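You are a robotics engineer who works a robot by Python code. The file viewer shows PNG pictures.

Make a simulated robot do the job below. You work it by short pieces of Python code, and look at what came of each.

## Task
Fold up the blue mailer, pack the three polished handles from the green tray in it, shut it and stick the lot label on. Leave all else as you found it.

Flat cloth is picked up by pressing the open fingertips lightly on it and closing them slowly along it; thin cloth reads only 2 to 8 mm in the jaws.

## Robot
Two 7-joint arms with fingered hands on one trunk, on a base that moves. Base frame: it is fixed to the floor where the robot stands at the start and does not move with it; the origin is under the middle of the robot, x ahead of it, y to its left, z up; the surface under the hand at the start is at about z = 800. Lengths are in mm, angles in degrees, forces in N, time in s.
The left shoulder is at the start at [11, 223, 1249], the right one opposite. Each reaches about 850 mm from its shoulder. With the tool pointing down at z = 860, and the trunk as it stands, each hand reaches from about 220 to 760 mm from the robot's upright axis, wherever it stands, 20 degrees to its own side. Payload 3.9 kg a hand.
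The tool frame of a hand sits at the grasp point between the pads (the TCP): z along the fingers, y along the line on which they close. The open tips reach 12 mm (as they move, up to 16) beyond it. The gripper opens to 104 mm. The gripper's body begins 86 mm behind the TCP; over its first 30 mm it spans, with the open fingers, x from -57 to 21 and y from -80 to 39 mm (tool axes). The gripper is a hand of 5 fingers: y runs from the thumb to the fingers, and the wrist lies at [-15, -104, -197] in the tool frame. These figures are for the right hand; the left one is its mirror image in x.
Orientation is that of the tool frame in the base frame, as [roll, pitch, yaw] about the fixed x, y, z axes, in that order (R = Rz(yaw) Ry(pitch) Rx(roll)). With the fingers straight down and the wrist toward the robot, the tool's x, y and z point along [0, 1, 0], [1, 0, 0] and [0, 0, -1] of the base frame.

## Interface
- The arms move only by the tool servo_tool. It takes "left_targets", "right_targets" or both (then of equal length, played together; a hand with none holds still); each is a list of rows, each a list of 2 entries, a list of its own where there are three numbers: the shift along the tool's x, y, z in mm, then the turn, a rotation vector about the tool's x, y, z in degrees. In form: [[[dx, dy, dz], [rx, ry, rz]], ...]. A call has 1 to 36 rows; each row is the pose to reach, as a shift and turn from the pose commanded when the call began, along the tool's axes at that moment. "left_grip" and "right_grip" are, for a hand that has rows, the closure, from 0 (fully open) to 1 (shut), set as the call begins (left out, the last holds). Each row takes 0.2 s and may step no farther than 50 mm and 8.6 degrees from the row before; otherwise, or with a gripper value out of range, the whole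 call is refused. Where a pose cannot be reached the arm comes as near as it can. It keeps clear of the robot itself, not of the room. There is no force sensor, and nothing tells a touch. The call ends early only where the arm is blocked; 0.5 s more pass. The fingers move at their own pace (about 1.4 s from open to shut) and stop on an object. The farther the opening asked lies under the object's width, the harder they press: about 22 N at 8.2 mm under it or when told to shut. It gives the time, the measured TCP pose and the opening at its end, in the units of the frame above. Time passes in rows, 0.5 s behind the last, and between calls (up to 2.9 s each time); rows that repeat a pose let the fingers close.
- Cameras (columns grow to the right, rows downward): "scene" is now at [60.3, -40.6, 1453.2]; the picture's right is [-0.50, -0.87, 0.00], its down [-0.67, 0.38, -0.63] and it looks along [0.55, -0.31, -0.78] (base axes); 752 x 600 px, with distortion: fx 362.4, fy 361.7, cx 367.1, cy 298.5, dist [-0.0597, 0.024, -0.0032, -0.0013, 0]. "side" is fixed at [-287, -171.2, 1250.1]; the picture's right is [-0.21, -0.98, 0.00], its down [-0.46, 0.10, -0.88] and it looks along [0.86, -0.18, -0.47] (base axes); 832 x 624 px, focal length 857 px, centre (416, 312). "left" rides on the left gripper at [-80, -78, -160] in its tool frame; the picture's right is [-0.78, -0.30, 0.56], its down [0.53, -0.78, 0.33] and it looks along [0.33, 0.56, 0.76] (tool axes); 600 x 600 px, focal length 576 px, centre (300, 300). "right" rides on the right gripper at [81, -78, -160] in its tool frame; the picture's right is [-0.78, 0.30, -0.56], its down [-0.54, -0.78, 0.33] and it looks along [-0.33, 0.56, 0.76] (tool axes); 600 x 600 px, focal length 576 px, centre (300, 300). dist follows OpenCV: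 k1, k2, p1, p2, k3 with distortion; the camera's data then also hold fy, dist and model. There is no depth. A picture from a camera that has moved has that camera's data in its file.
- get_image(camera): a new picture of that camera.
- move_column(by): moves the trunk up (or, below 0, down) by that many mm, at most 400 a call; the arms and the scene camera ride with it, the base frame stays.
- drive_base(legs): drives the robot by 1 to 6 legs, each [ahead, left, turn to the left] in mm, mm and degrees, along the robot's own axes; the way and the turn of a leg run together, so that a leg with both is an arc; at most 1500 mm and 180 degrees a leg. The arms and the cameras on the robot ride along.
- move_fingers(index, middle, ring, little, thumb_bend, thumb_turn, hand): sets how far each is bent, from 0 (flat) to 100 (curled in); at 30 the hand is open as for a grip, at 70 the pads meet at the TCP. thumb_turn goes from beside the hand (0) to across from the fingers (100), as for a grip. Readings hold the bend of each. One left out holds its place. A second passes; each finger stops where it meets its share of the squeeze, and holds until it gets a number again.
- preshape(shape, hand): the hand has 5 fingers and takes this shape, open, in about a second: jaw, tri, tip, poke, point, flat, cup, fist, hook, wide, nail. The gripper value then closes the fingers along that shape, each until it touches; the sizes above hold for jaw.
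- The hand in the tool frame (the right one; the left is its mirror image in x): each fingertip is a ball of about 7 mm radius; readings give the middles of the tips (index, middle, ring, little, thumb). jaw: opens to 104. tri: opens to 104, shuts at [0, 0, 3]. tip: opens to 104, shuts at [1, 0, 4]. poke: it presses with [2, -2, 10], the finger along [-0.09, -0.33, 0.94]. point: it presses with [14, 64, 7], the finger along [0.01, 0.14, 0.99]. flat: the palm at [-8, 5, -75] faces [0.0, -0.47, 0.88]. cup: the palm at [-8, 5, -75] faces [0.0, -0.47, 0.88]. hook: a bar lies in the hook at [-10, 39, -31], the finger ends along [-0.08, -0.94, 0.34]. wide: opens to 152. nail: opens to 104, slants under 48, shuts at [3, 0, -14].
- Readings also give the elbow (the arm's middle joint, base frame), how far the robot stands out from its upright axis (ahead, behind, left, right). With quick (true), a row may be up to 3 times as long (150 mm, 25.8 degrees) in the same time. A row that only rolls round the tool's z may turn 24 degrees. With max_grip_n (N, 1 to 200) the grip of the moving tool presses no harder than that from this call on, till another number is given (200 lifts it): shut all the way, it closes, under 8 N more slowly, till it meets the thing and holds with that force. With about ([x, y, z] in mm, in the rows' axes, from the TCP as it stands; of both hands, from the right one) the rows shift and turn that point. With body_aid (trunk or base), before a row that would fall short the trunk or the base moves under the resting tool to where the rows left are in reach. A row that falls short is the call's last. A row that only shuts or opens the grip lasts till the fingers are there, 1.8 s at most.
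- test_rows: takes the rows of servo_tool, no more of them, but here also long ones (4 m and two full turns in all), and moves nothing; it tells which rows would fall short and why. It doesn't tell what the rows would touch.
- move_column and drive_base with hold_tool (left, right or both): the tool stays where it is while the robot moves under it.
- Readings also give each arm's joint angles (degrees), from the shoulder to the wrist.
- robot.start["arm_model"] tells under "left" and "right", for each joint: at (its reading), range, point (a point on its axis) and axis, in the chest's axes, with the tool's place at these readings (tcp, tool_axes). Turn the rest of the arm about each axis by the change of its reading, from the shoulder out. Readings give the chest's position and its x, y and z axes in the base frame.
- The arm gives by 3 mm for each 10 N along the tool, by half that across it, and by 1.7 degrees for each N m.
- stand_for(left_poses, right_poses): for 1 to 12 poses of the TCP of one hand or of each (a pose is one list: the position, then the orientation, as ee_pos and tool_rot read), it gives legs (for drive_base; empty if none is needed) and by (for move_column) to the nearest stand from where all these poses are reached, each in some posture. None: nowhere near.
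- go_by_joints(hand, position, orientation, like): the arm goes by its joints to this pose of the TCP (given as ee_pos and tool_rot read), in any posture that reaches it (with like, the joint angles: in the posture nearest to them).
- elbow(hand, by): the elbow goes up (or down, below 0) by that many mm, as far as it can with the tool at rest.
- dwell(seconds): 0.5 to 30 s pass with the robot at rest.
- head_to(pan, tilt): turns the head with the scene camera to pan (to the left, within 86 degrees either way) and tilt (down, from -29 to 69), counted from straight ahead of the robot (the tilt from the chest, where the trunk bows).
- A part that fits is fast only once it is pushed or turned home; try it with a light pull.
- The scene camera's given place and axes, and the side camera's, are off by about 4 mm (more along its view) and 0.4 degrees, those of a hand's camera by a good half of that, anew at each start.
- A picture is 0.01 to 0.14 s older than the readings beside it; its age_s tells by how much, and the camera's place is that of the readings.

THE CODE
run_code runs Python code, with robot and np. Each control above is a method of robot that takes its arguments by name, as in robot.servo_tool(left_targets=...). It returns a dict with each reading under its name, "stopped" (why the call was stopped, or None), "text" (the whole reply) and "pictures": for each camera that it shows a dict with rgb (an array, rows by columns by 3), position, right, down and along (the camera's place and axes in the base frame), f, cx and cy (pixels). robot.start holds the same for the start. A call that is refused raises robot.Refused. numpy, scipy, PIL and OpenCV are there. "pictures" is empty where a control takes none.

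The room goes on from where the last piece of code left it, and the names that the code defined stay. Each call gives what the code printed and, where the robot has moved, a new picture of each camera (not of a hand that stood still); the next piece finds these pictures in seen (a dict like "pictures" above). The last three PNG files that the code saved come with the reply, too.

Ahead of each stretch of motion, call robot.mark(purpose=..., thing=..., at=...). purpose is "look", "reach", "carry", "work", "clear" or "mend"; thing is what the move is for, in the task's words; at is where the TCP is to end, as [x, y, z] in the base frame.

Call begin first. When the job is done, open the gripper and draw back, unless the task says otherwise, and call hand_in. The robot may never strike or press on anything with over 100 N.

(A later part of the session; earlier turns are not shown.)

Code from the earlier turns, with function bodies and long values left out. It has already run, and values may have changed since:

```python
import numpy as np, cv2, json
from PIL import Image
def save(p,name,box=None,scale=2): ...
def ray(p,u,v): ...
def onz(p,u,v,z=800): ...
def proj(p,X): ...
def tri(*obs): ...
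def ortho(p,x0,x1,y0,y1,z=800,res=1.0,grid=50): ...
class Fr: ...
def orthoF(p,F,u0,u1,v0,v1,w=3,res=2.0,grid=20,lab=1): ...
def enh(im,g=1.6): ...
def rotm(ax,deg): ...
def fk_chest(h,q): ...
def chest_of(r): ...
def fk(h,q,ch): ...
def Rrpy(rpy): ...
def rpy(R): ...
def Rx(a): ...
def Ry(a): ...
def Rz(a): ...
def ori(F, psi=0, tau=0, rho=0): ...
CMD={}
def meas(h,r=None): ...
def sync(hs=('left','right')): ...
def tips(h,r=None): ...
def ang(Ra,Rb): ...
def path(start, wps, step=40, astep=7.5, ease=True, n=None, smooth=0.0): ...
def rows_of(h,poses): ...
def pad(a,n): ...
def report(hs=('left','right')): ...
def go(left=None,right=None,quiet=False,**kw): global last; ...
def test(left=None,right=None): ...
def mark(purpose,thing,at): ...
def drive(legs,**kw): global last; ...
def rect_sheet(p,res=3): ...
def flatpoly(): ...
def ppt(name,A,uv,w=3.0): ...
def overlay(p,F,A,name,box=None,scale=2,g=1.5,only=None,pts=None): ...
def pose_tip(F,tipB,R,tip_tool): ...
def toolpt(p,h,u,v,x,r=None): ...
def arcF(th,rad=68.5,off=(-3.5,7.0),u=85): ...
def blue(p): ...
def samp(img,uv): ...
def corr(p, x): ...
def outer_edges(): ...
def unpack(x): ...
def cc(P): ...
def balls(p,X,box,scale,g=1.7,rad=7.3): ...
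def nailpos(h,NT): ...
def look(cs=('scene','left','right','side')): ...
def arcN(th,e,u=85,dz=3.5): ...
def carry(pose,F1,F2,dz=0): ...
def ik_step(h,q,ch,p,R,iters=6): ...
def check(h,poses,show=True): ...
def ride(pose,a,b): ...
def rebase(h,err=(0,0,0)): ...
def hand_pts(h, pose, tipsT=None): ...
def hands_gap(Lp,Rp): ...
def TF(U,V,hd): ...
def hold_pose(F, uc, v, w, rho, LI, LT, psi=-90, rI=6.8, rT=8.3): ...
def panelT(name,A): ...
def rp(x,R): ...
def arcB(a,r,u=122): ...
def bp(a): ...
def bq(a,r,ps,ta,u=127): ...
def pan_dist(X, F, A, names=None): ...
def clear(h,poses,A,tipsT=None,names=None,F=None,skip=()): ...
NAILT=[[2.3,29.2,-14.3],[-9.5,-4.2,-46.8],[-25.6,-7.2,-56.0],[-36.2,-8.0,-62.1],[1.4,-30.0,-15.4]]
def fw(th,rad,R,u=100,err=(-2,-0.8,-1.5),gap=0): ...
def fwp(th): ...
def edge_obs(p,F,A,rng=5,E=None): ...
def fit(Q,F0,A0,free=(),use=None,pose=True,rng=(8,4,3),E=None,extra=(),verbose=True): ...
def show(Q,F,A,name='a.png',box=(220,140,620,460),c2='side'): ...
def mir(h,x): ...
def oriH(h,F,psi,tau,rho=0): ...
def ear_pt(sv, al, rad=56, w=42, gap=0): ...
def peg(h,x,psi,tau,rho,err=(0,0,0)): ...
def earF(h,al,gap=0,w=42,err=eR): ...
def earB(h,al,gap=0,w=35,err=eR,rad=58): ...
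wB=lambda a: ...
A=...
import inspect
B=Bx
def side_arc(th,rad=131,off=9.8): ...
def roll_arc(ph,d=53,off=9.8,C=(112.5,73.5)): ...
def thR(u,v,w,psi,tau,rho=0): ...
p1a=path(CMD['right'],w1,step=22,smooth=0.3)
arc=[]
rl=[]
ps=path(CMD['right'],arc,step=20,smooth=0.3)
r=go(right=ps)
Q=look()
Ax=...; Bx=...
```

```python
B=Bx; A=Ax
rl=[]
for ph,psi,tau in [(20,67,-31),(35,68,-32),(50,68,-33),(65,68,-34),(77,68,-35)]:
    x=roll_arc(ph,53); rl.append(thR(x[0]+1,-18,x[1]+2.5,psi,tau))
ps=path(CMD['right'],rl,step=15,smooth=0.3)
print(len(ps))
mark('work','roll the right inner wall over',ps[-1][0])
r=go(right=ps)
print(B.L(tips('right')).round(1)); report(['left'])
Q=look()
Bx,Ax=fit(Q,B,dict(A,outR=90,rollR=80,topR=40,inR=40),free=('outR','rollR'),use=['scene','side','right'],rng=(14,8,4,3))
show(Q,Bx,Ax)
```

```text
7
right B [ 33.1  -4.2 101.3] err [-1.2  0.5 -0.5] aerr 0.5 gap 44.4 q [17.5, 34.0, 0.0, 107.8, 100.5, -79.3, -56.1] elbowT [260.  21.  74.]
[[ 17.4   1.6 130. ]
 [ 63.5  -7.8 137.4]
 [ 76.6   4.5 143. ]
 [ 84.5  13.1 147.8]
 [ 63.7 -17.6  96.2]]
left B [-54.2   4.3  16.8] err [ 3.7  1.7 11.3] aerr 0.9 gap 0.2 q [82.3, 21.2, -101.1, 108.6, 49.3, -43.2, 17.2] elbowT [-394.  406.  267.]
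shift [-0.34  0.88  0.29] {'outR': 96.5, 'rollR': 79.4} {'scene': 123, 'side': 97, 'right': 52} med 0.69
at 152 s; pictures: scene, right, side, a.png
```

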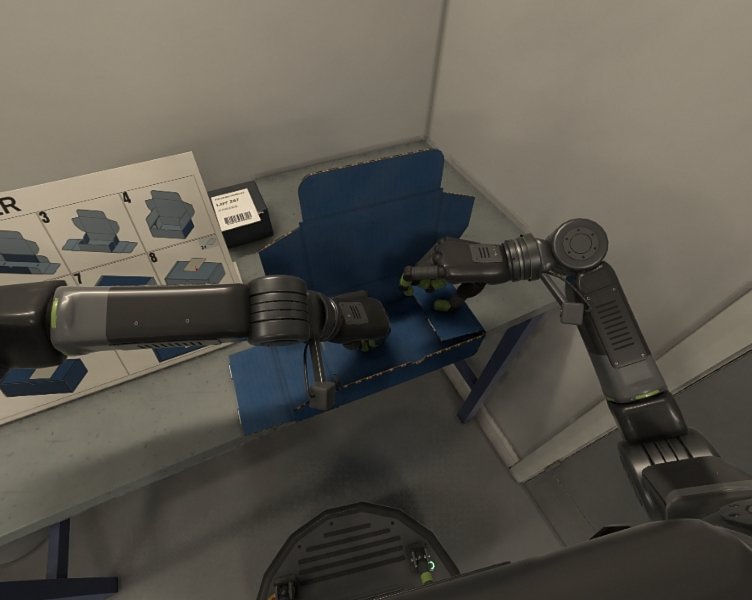

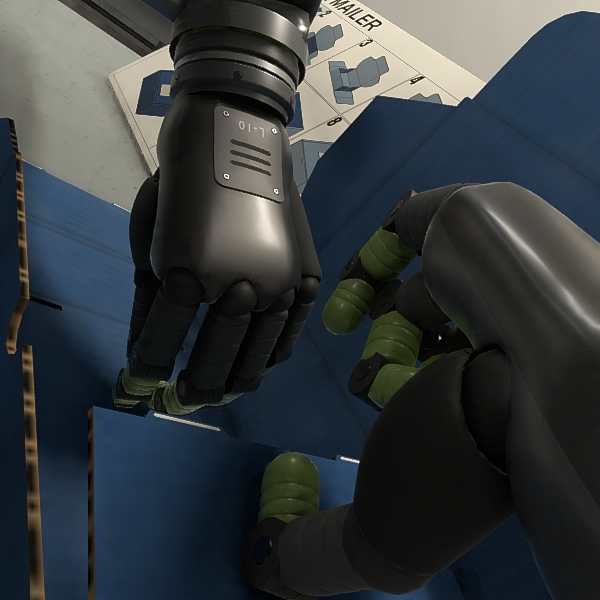

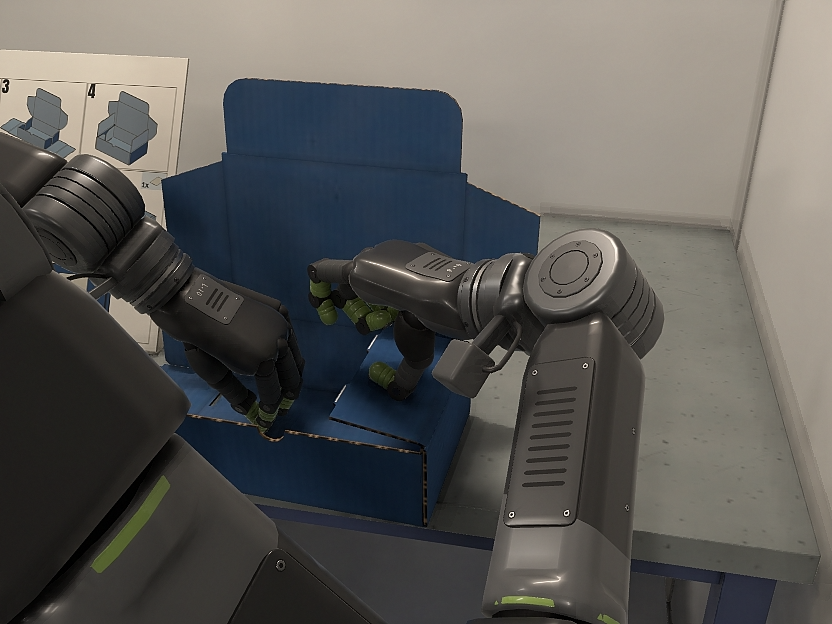

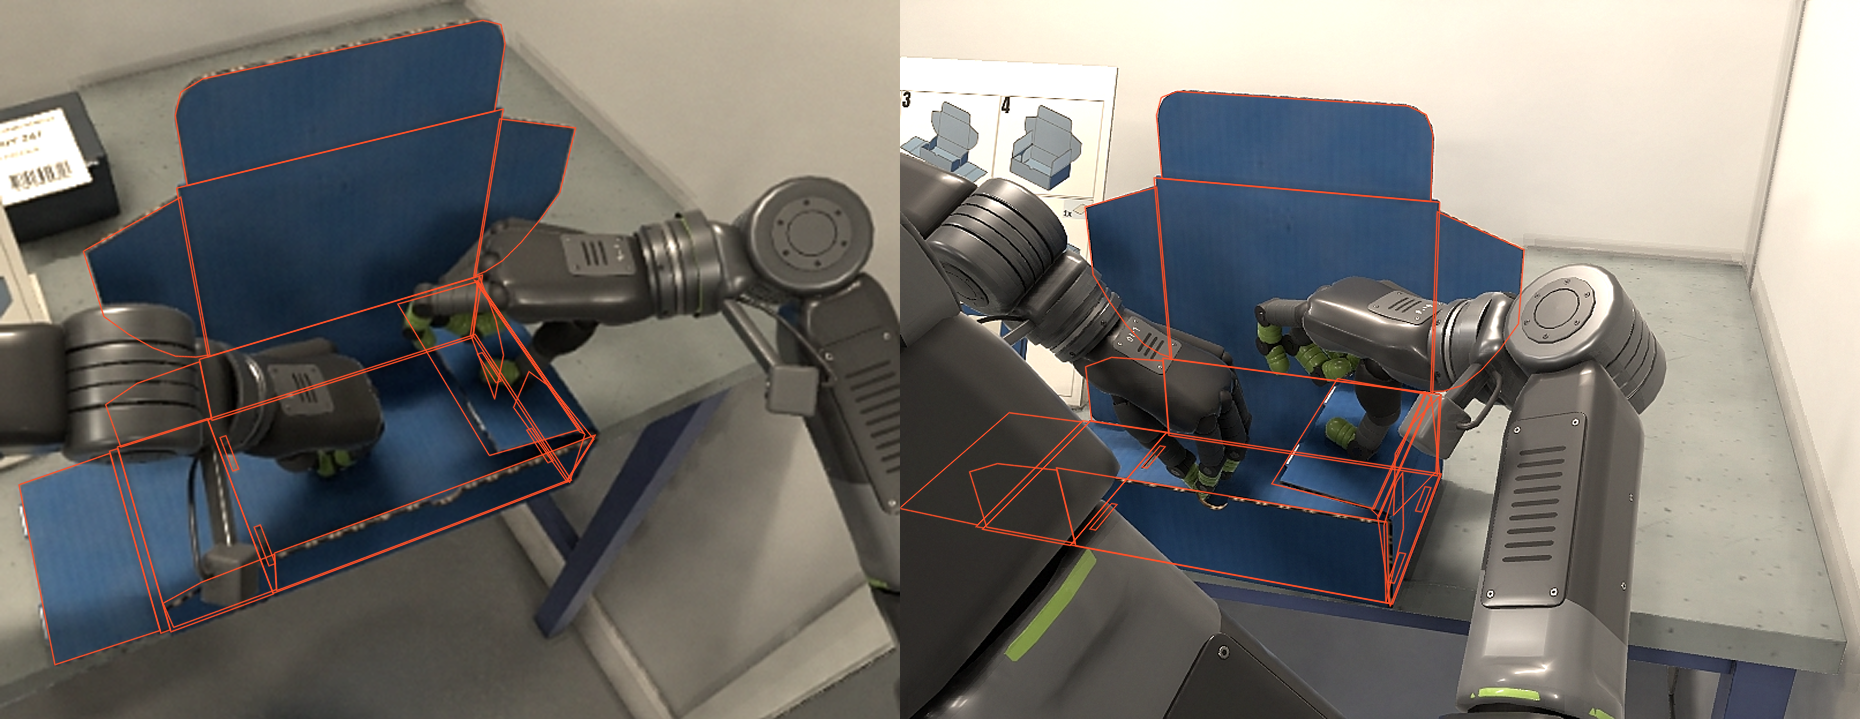

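```python
A=dict(A,outR=90,rollR=76,topR=38,inR=38)
wp=[thR(80,-18,120,70,-33),thR(115,-17,135,73,-29),thR(160,-16,142,78,-22),thR(195,-14,158,82,-14),(B.W([185,-12,170]),ori(B,85,-8))]
ps=path(CMD['right'],wp,step=32,smooth=0.4)
check('right',ps); print(len(ps))
mark('clear','right side wall (regrip)',ps[-1][0])
r=go(right=ps)
last=robot.preshape(shape='jaw',hand='right')
print(last['right_fingertips'])
Q=look()
Bx,Ax=fit(Q,B,dict(A,outR=58,rollR=35,topR=18,inR=18),free=('outR','rollR'),use=['scene','side','right'],rng=(20,12,8,4,3))
show(Q,Bx,Ax)
```

```text
right elbowT end [338.  85. 192.] max U 338 worst U 388 min z 84 wrist maxU 383 reach 409..484
   q end [  49.   48.  -12.   87.  103. -111.  -63.] min [  20.   35.  -12.   87.  102. -111.  -63.] max [ 49.  48.   0. 107. 106. -81. -55.]
7
right B [186.  -10.1 168.3] err [ 1.   1.9 -1.7] aerr 0.3 gap 44.3 q [51.2, 53.7, -20.6, 87.5, 108.1, -105.5, -64.9] elbowT [355.  71. 211.]
[[4.8, 56.8, 3.7], [-10.5, 50.4, 4.0], [-27.3, 50.5, 2.5], [-43.8, 48.2, -14.8], [0.8, -58.2, 2.2]]
shift [-0.11  0.07  0.08] {'outR': 59.9, 'rollR': 39.2} {'scene': 159, 'side': 63, 'right': 57} med 0.54
at 155 s; pictures: scene, right, side, a.png
```

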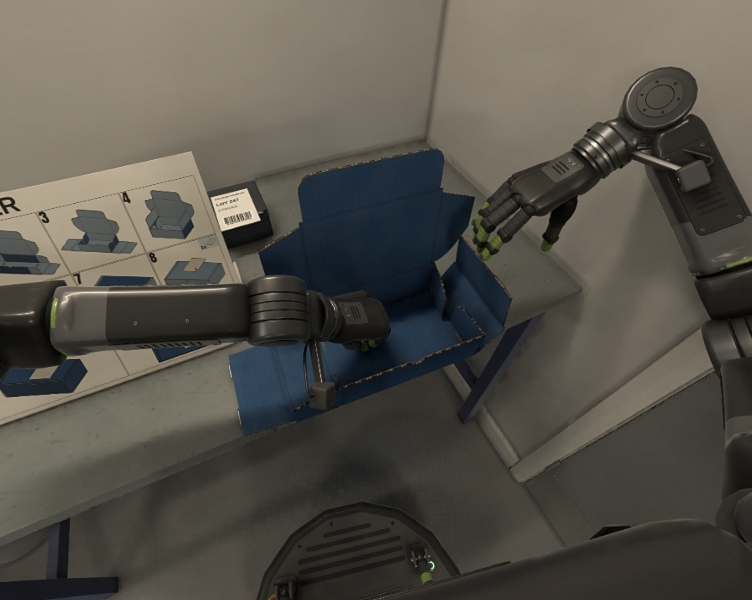

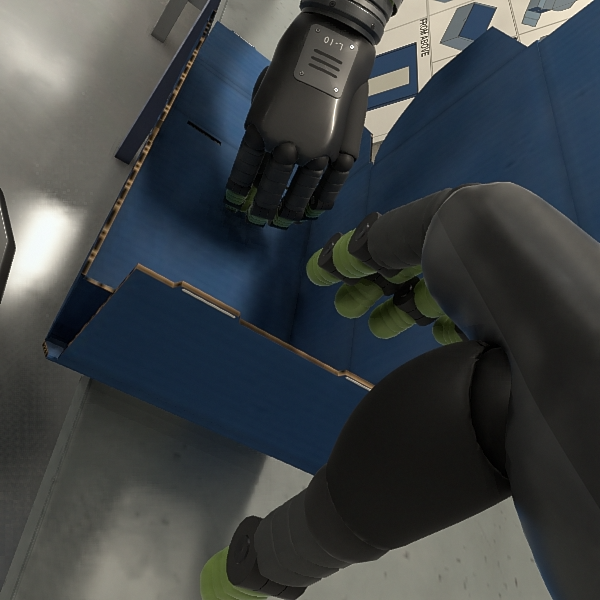

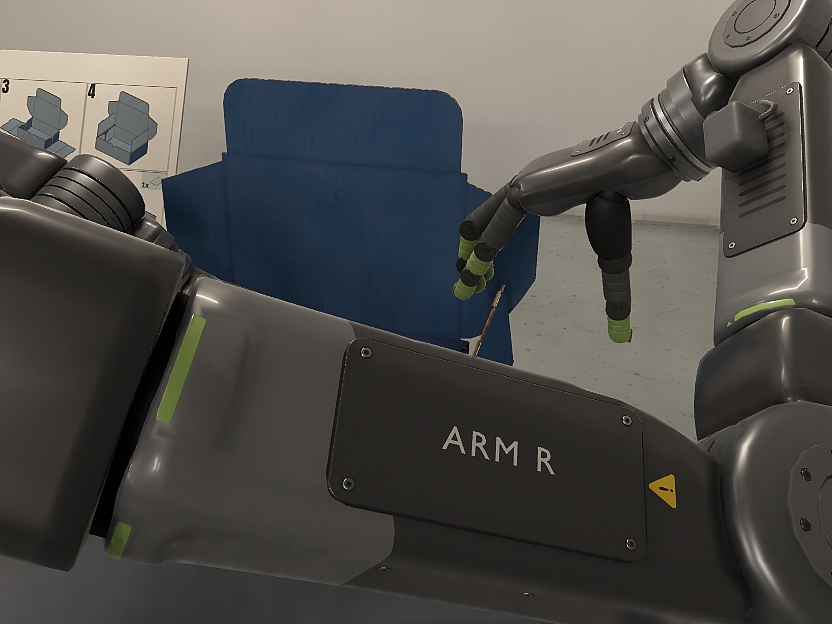

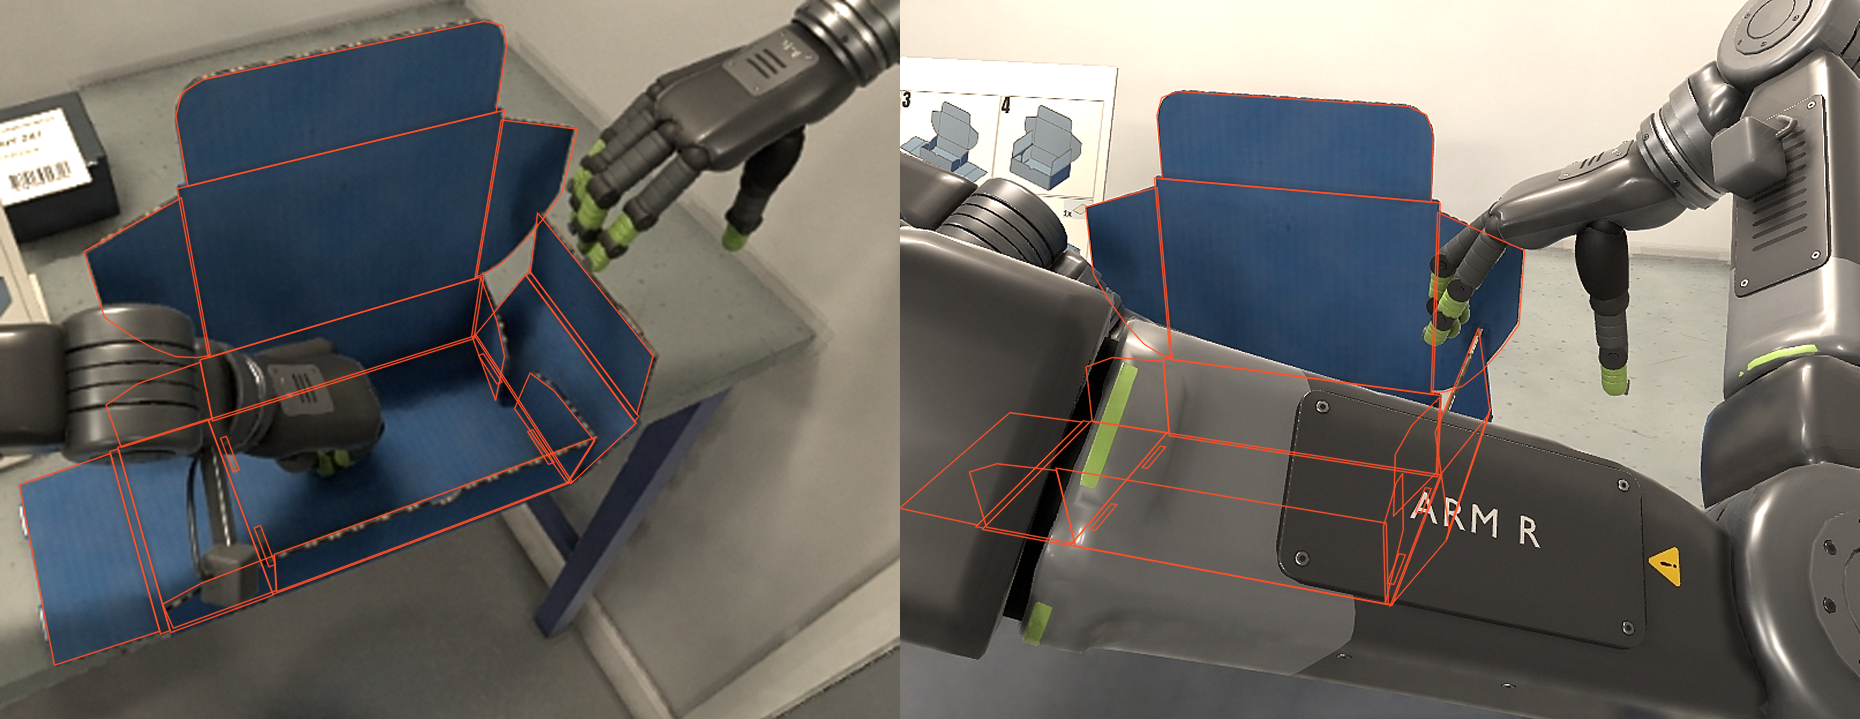

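```python
B=Bx; A=Ax
FJ=np.array([-2.5,37.3,6.5]); TJ=np.array([0,-38.3,5.])
def fJ(u,w,tau,psi=86,v=-9,h='right',F=None):
    return pose_tip(F or B,mir(h,np.array([u,v,w],float)),oriH(h,F or B,psi,tau,0),mir(h,FJ))
pre=[(B.W([193,-12,166]),ori(B,85,-8)),(B.W([202,-12,158]),ori(B,85,-8)),(B.W([205,-12,143]),ori(B,85,-8)),(B.W([202,-12,129]),ori(B,85,-8))]
push=[fJ(152,123,-9),fJ(125,128,-11),fJ(101,126,-13),fJ(81,115,-14),fJ(67,99,-14),fJ(61,83,-13)]
ps=pre+path(pre[-1],push,step=19,smooth=0.3)
check('right',ps); print(len(ps))
JT=[[6,37.3,6],[-11,37.3,7],[-28,38,3],[-43,37,-15],[0,-38.3,5]]
for p,R in push+[fJ(59,68,-10),fJ(60,56,-6)]:
    print(B.L(p).round(),B.L(p+R@TJ).round(),hands_gap([CMD['left']],[(p,R)]))
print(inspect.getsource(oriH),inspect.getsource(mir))
```

```text
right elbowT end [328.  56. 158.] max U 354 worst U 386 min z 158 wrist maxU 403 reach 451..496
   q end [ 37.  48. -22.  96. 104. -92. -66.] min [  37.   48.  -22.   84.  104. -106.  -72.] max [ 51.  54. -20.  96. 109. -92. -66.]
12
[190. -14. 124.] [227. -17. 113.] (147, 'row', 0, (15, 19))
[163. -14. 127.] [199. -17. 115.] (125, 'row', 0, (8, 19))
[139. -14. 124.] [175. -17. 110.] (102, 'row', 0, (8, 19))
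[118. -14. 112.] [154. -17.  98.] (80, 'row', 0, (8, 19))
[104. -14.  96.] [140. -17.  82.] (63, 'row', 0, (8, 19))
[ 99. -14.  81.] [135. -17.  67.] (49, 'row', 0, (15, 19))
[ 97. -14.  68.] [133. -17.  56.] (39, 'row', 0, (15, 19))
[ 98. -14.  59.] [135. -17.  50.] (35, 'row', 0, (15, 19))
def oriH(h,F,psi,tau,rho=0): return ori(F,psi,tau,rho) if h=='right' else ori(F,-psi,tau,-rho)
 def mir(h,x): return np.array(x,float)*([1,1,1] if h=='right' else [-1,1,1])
at 155 s; pictures: none, as the robot has not moved
```

```python
mark('work','roll the right inner wall over',ps[-1][0])
r=go(right=ps,right_grip=0.42)
print(last['right_fingertips']); print(B.L(tips('right')).round(1)); report(['left'])
Q=look()
Bx,Ax=fit(Q,B,dict(A,outR=90,rollR=90,topR=45,inR=45),free=('rollR',),use=['scene','right'],rng=(10,8,4,3))
Image.fromarray(np.hstack([overlay(Q['scene'],Bx,Ax,None,(320,200,560,400),3),overlay(Q['right'],Bx,Ax,None,None,1),overlay(Q['left'],Bx,Ax,None,None,1)])).save('a.png')
```

```text
right B [ 96.  -13.7  79.5] err [-2.6  0.4 -1.5] aerr 0.3 gap 61.2 q [39.3, 51.5, -27.2, 96.8, 107.1, -87.8, -66.8] elbowT [336.  55. 172.]
[[5.7, 38.0, 4.2], [-11.0, 37.3, 5.1], [-27.6, 38.4, -0.3], [-42.2, 40.0, -11.8], [-0.2, -38.2, 3.2]]
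[[ 5.770e+01 -1.680e+01  8.390e+01]
 [ 5.930e+01 -1.000e-01  8.300e+01]
 [ 6.060e+01  1.640e+01  8.860e+01]
 [ 6.260e+01  3.080e+01  1.002e+02]
 [ 1.324e+02 -1.600e+01  6.780e+01]]
left B [-53.9   4.4  16.7] err [ 3.8  1.8 11.2] aerr 0.9 gap 0.2 q [82.3, 21.2, -101.1, 108.7, 49.3, -43.2, 17.2] elbowT [-395.  405.  268.]
shift [ 0.2  -0.88  0.01] {'rollR': 99.2} {'scene': 131, 'right': 34} med 0.46
at 158 s; pictures: scene, right, side, a.png
```

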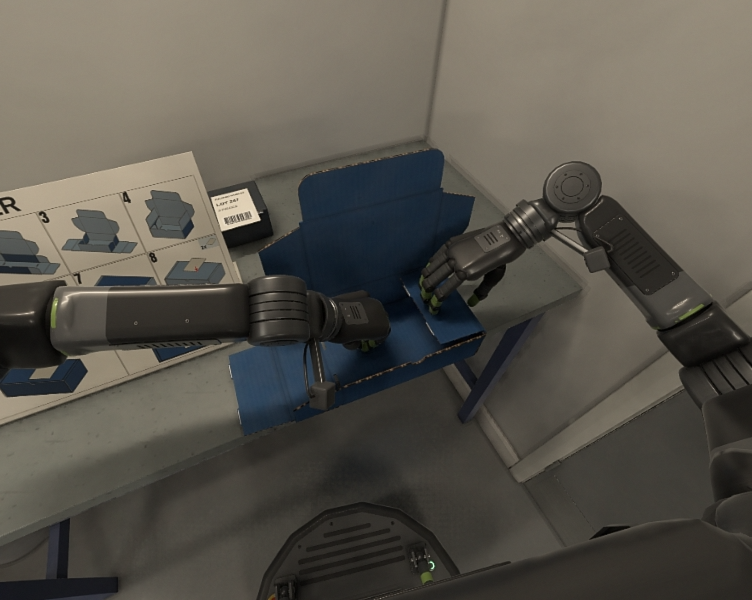

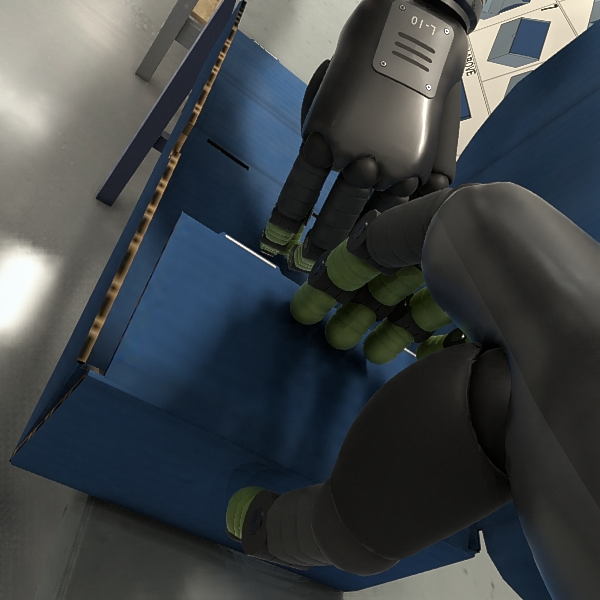

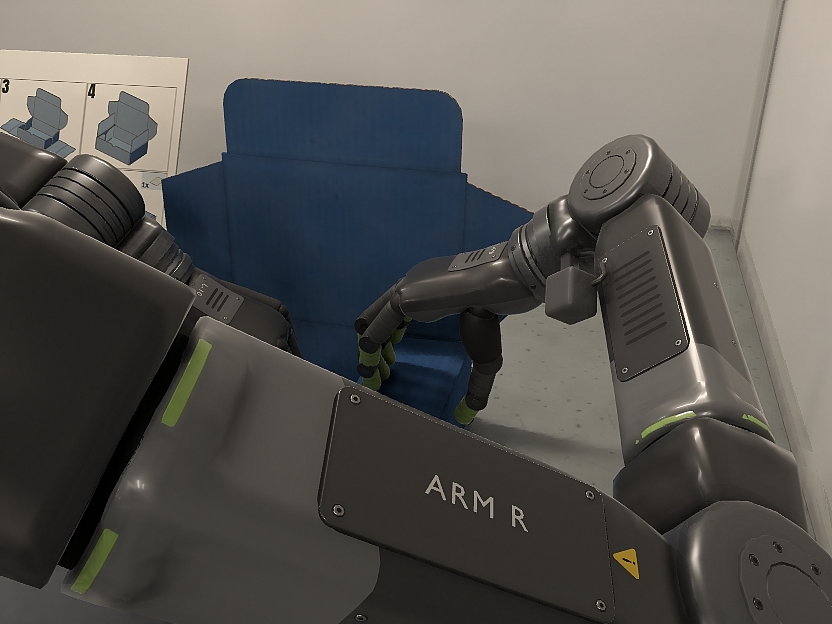

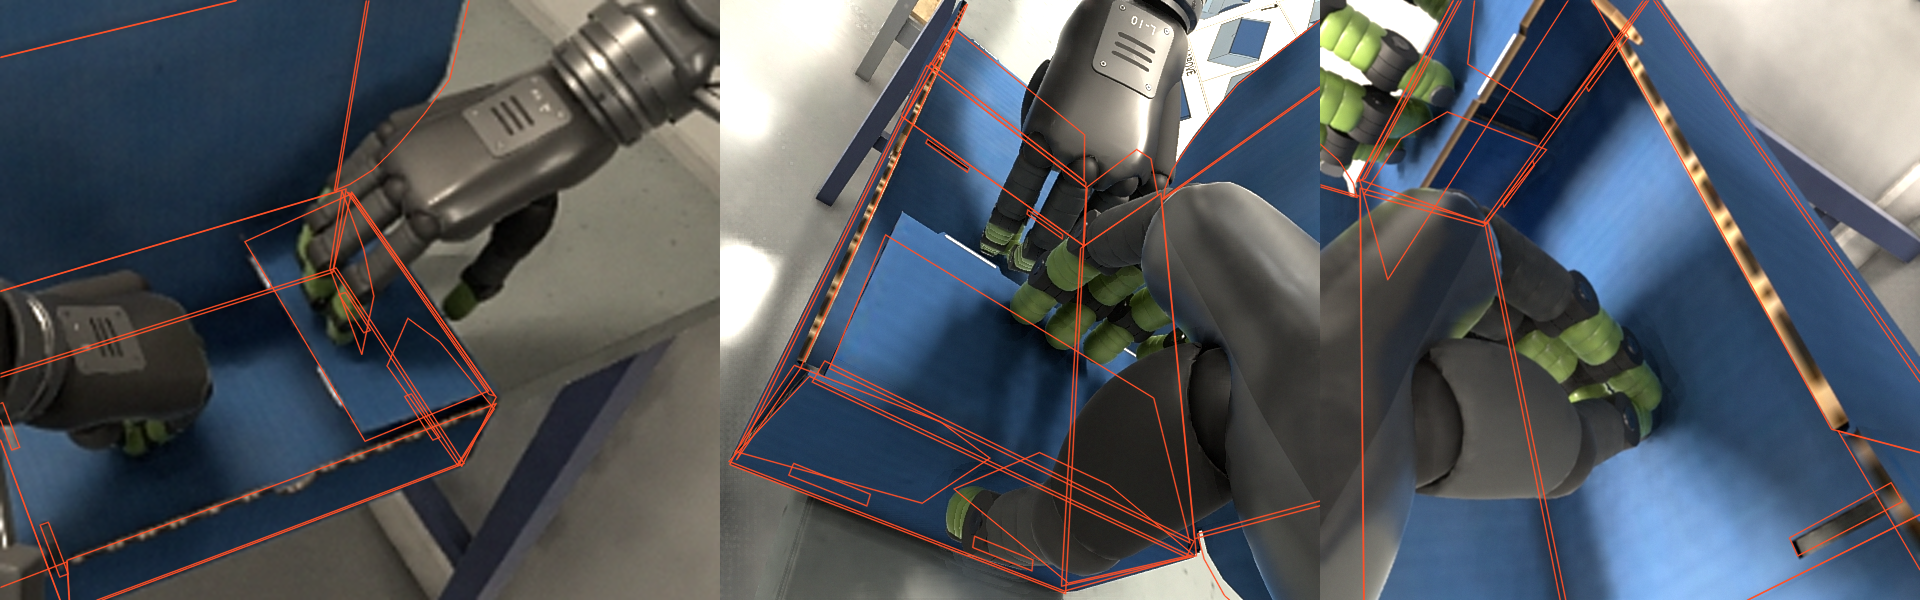

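```python
FJ=np.array([-2.6,37.6,4.7]); TJ=np.array([-0.2,-38.2,3.2])
d1=[fJ(60,74,-11,88),fJ(59.5,64,-8,89),fJ(60,57,-6,90)]
print([B.L(p).round(1) for p,R in d1])
pin=[(B.W([u,-11,w]),ori(B,90,t)) for u,w,t in [(102.5,51,-4),(109,44,-2),(115.5,40,0),(118,39,0),(118,39,0),(118,39,0)]]
mark('work','lock the right side wall',pin[-1][0])
r=go(right=d1)
print(B.L(tips('right')).round(1))
r=go(right=pin,right_grip=1.0,max_grip_n=200)
print(last['right_fingertips']); print(B.L(tips('right')).round(1)); report(['left'])
Q=look()
A=dict(A,outR=90,rollR=180,topR=90,inR=90,earFR=90,earBR=90)
Bx,Ax=fit(Q,B,A,free=('back','front','lid'),use=['scene','right','left'],rng=(10,8,4,3))
Image.fromarray(np.hstack([overlay(Q['scene'],Bx,Ax,None,(320,200,560,400),3),overlay(Q['right'],Bx,Ax,None,None,1),enh(Q['left']['rgb'],2)])).save('a.png')
```

```text
[array([ 97.7, -12.9,  71.4]), array([ 97.3, -12.3,  63.4]), array([ 97.9, -11.6,  57.7])]
right B [ 97.1 -11.5  55.9] err [-0.8  0.1 -1.9] aerr 0.4 gap 61.8 q [42.2, 49.4, -31.9, 96.1, 100.7, -90.4, -68.0] elbowT [333.  69. 172.]
[[ 58.9 -17.1  55.9]
 [ 59.5  -0.8  55.9]
 [ 59.   16.2  60.4]
 [ 58.8  30.8  72.1]
 [134.7 -11.4  48.5]]
right B [117.3 -10.1  37.9] err [-0.7  0.9 -1.1] aerr 0.3 gap 44.2 q [42.9, 50.1, -34.2, 95.6, 95.5, -91.0, -69.0] elbowT [335.  65. 176.]
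[[5.7, 38.0, 4.2], [-10.6, 37.4, 4.1], [-27.0, 35.0, -0.7], [-42.5, 26.7, -11.8], [-0.3, -20.9, 2.5]]
[[ 79.4 -15.9  33.5]
 [ 79.9   0.4  33.6]
 [ 82.3  16.8  38.4]
 [ 90.5  32.3  49.5]
 [138.3  -9.8  35.5]]
left B [-54.    4.3  16.8] err [ 3.8  1.7 11.3] aerr 0.9 gap 0.2 q [82.3, 21.1, -101.1, 108.6, 49.3, -43.2, 17.2] elbowT [-395.  405.  268.]
shift [-0.12 -4.03 -0.75] {'back': 76.4, 'front': 87.7, 'lid': 16.8} {'scene': 117, 'right': 23, 'left': 32} med 0.6
at 162 s; pictures: scene, right, side, a.png
```

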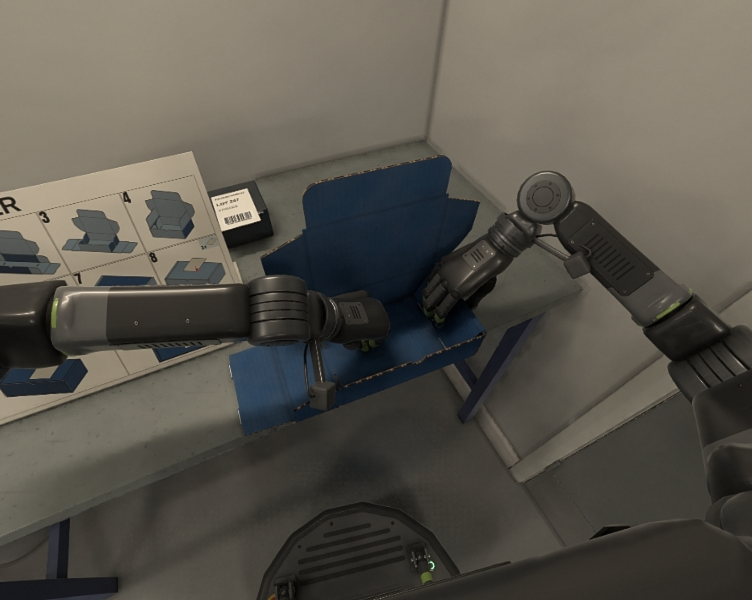

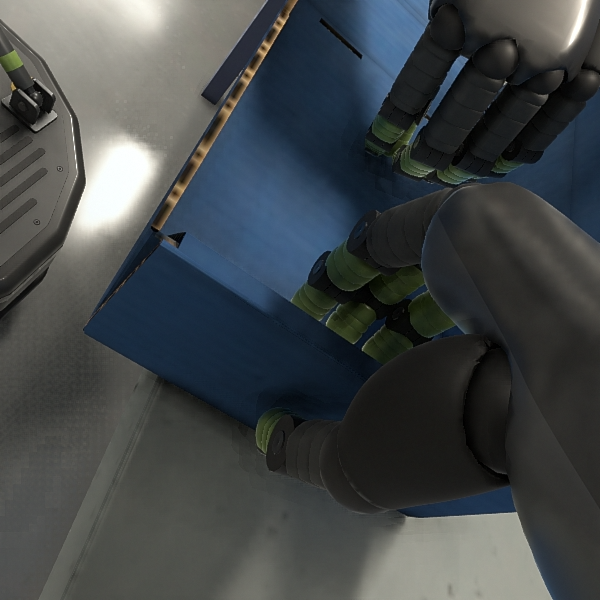

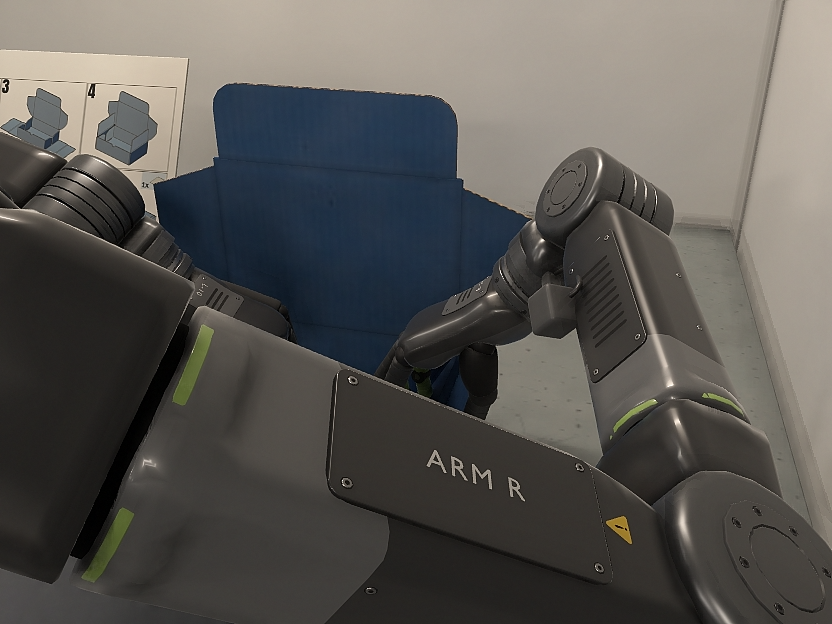

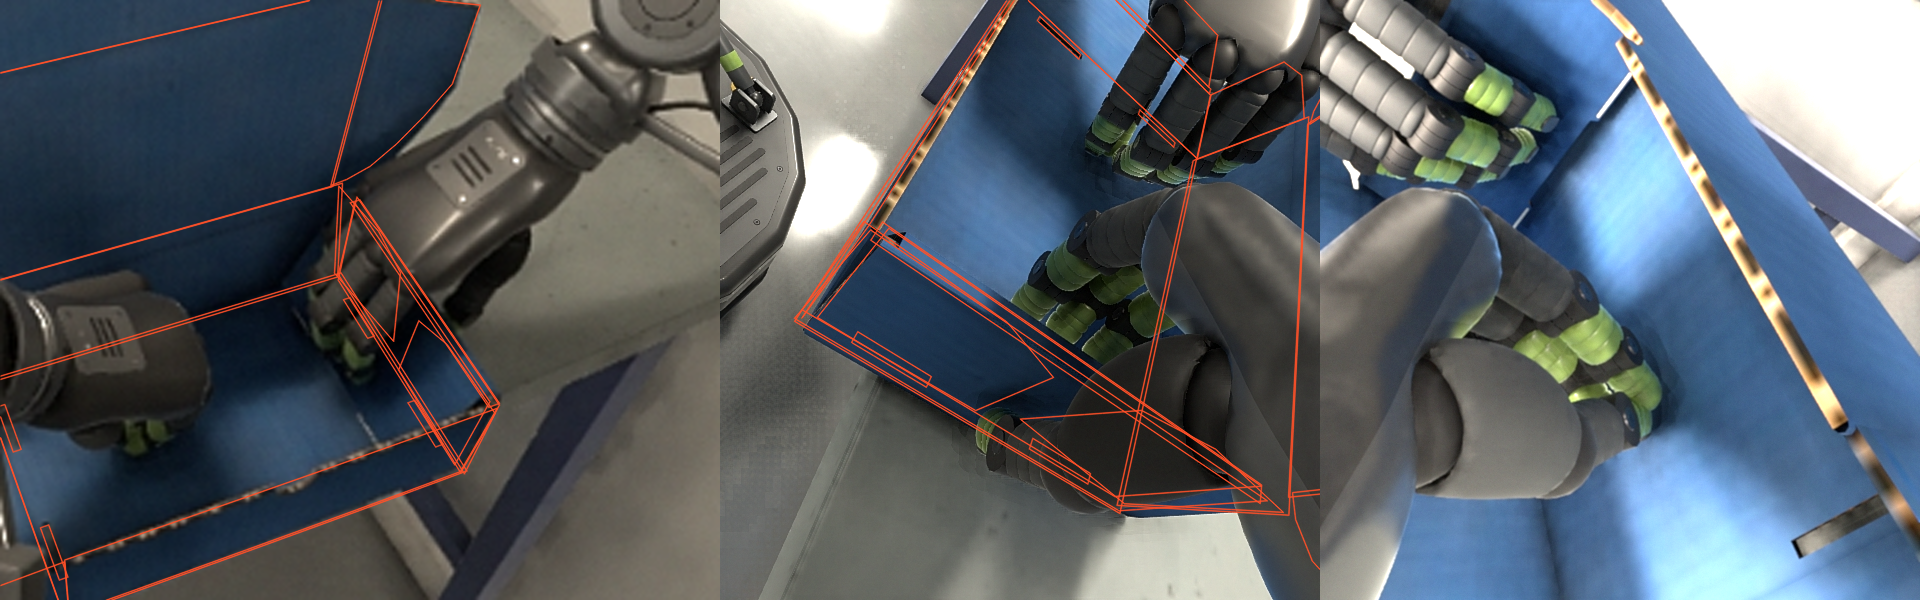

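```python
Q=look()
A0=dict(A,back=91,lid=1.6,front=88,outR=82,rollR=155,topR=78,inR=78)
Bx,Ax=fit(Q,B,A0,free=('back','front','outR','rollR'),use=['scene','right','left','side'],rng=(8,5,4,3))
Image.fromarray(np.hstack([overlay(Q['scene'],Bx,Ax,None,(320,200,560,400),3,2),overlay(Q['right'],Bx,Ax,None,None,1,2,only=['outR','topR','inR','front','floor']),overlay(Q['left'],Bx,Ax,None,None,1,2,only=['outR','topR','inR','front','floor'])])).save('a.png')
save(enh(Q['right']['rgb'],2.2),'b.png',(50,150,450,550),2.5)
r=robot.get_image(camera='left'); print(r.get('right_fingertips'),r.get('right_bend'),r.get('right_finger_gap'))
```

```text
shift [-0.5  -1.96 -0.22] {'back': 88.7, 'front': 86.8, 'outR': 96.0, 'rollR': 156.9} {'scene': 120, 'right': 21, 'left': 30, 'side': 48} med 0.57
None None None
at 162 s; pictures: a.png, b.png
```

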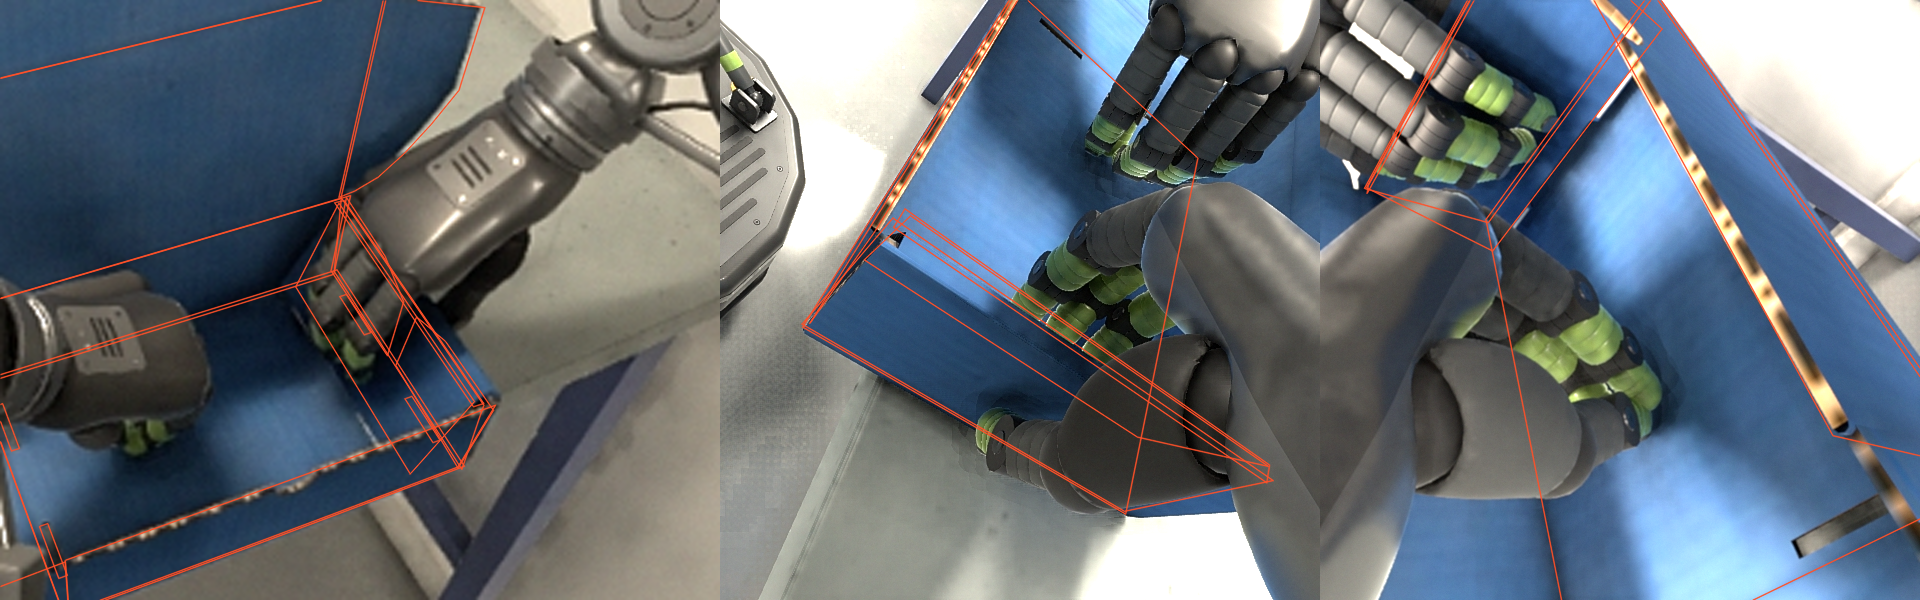

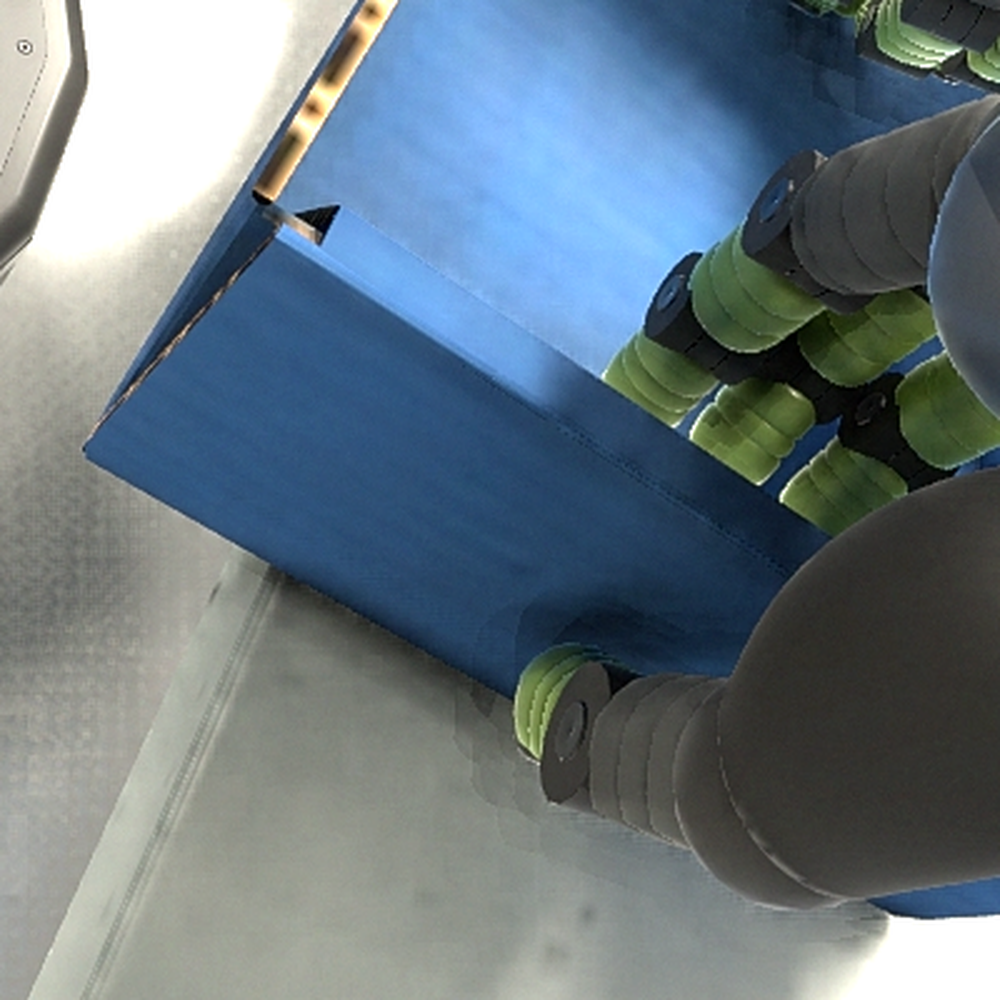

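```python
print(last['right_bend'])
last=robot.dwell(seconds=0.5)
print(last['right_fingertips'],last['right_bend'],last['right_finger_gap']); print(last['text'][:600]); report()
```

```text
[47.0, 46.0, 49.0, 56.0, 61.0, 100.0]
[[5.4, 30.3, 3.0], [-10.6, 32.1, 2.8], [-27.4, 31.8, 0.2], [-41.7, 33.9, -12.3], [0.9, -3.4, 0.9]] [52.0, 51.0, 51.0, 51.0, 71.0, 100.0] 30.1
clock: 162.5
left_ee_pos: [339.8, -165.1, 814.2]
left_tool_rot: [177.3, -14.1, -27.8]
left_finger_gap: 0.2
left_shape: jaw
left_bend: [72.0, 71.0, 71.0, 71.0, 70.0, 100.0]
left_fingertips: [[-6.0, 2.7, 2.3], [12.5, 3.4, 3.7], [27.9, 3.3, -0.2], [42.8, 6.1, -12.9], [2.2, -4.1, 2.9]]
left_joint angles: [82.3, 21.2, -101.1, 108.7, 49.4, -43.2, 17.2]
left_elbow: [529.4, 201.0, 1067.6]
right_ee_pos: [249.0, -313.5, 833.5]
right_tool_rot: [-179.6, 0.0, 152.4]
right_finger_gap: 30.1
right_shape: jaw
right_bend: [52.0, 51.0, 51.0, 51.0, 71.0, 100.0]
right_fingertips: [[5.4, 30.3, 3.0], [-10.6, 32.1, 2
left B [-52.4   2.7  15.8] err [ 5.4  0.1 10.3] aerr 0.7 gap 0.2 q [82.3, 21.2, -101.1, 108.7, 49.4, -43.2, 17.2] elbowT [-395.  405.  268.]
right B [121.2  -9.5  35.1] err [ 3.2  1.5 -3.9] aerr 0.4 gap 30.1 q [42.7, 50.2, -34.2, 95.4, 95.3, -90.9, -69.1] elbowT [335.  69. 173.]
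at 162 s; pictures: scene, right, side
```

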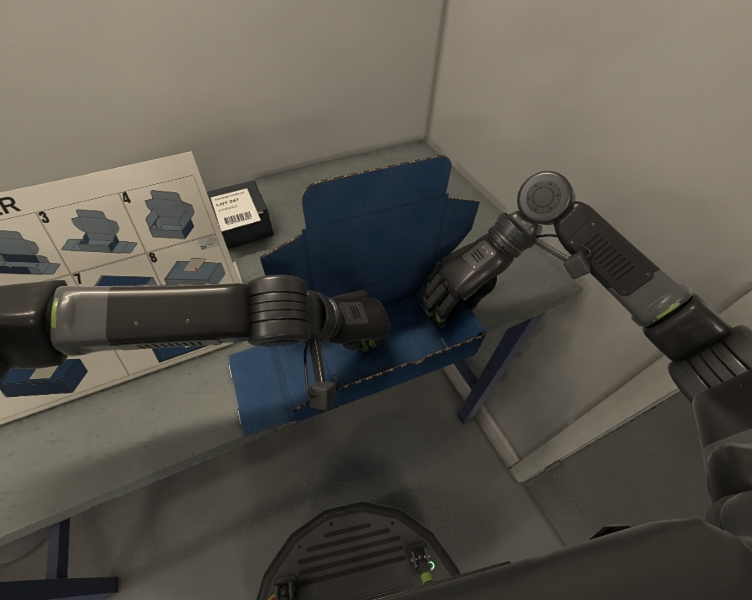

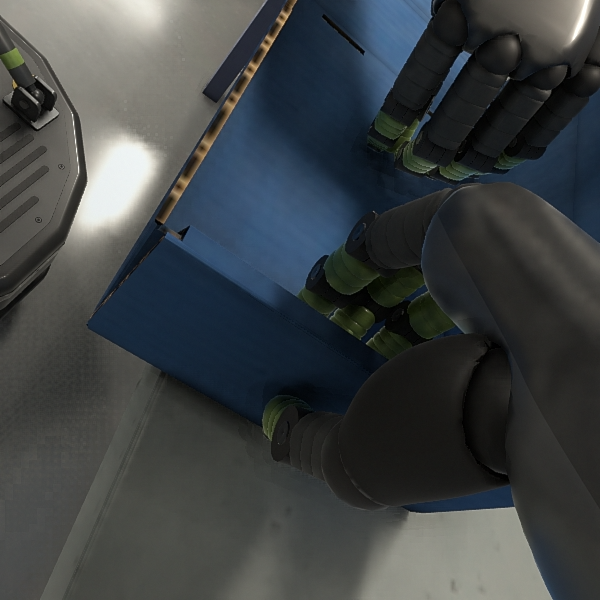

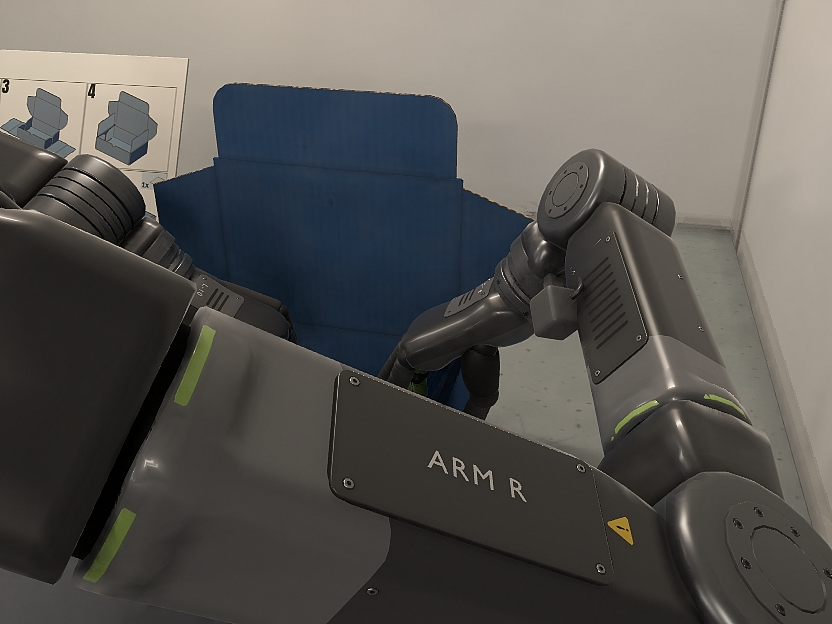

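```python
last=robot.dwell(seconds=1.0)
print(last['clock'],last['right_fingertips'],last['right_bend'],last['right_finger_gap']); report(); print(B.L(tips('right')).round(1))
Q=look()
Image.fromarray(np.hstack([enh(Q['right']['rgb'],2),enh(Q['left']['rgb'],2)])).save('a.png')
```

```text
163.5 [[5.8, 29.8, 3.6], [-11.0, 30.7, 2.5], [-27.5, 30.0, 0.5], [-42.2, 31.5, -12.1], [-0.5, -4.2, 0.8]] [53.0, 52.0, 53.0, 53.0, 71.0, 100.0] 28.0
left B [-52.6   2.7  15.9] err [ 5.2  0.1 10.4] aerr 0.7 gap 0.2 q [82.3, 21.3, -101.1, 108.8, 49.4, -43.2, 17.2] elbowT [-394.  408.  266.]
right B [121.   -9.7  35.3] err [ 3.   1.3 -3.7] aerr 0.3 gap 28.0 q [42.7, 50.2, -34.2, 95.5, 95.3, -91.0, -69.0] elbowT [336.  70. 174.]
[[ 91.2 -15.6  31.5]
 [ 90.3   1.2  32.6]
 [ 90.9  17.7  34.6]
 [ 89.4  32.4  47.2]
 [125.2  -9.2  34.5]]
at 163 s; pictures: scene, side, a.png
```

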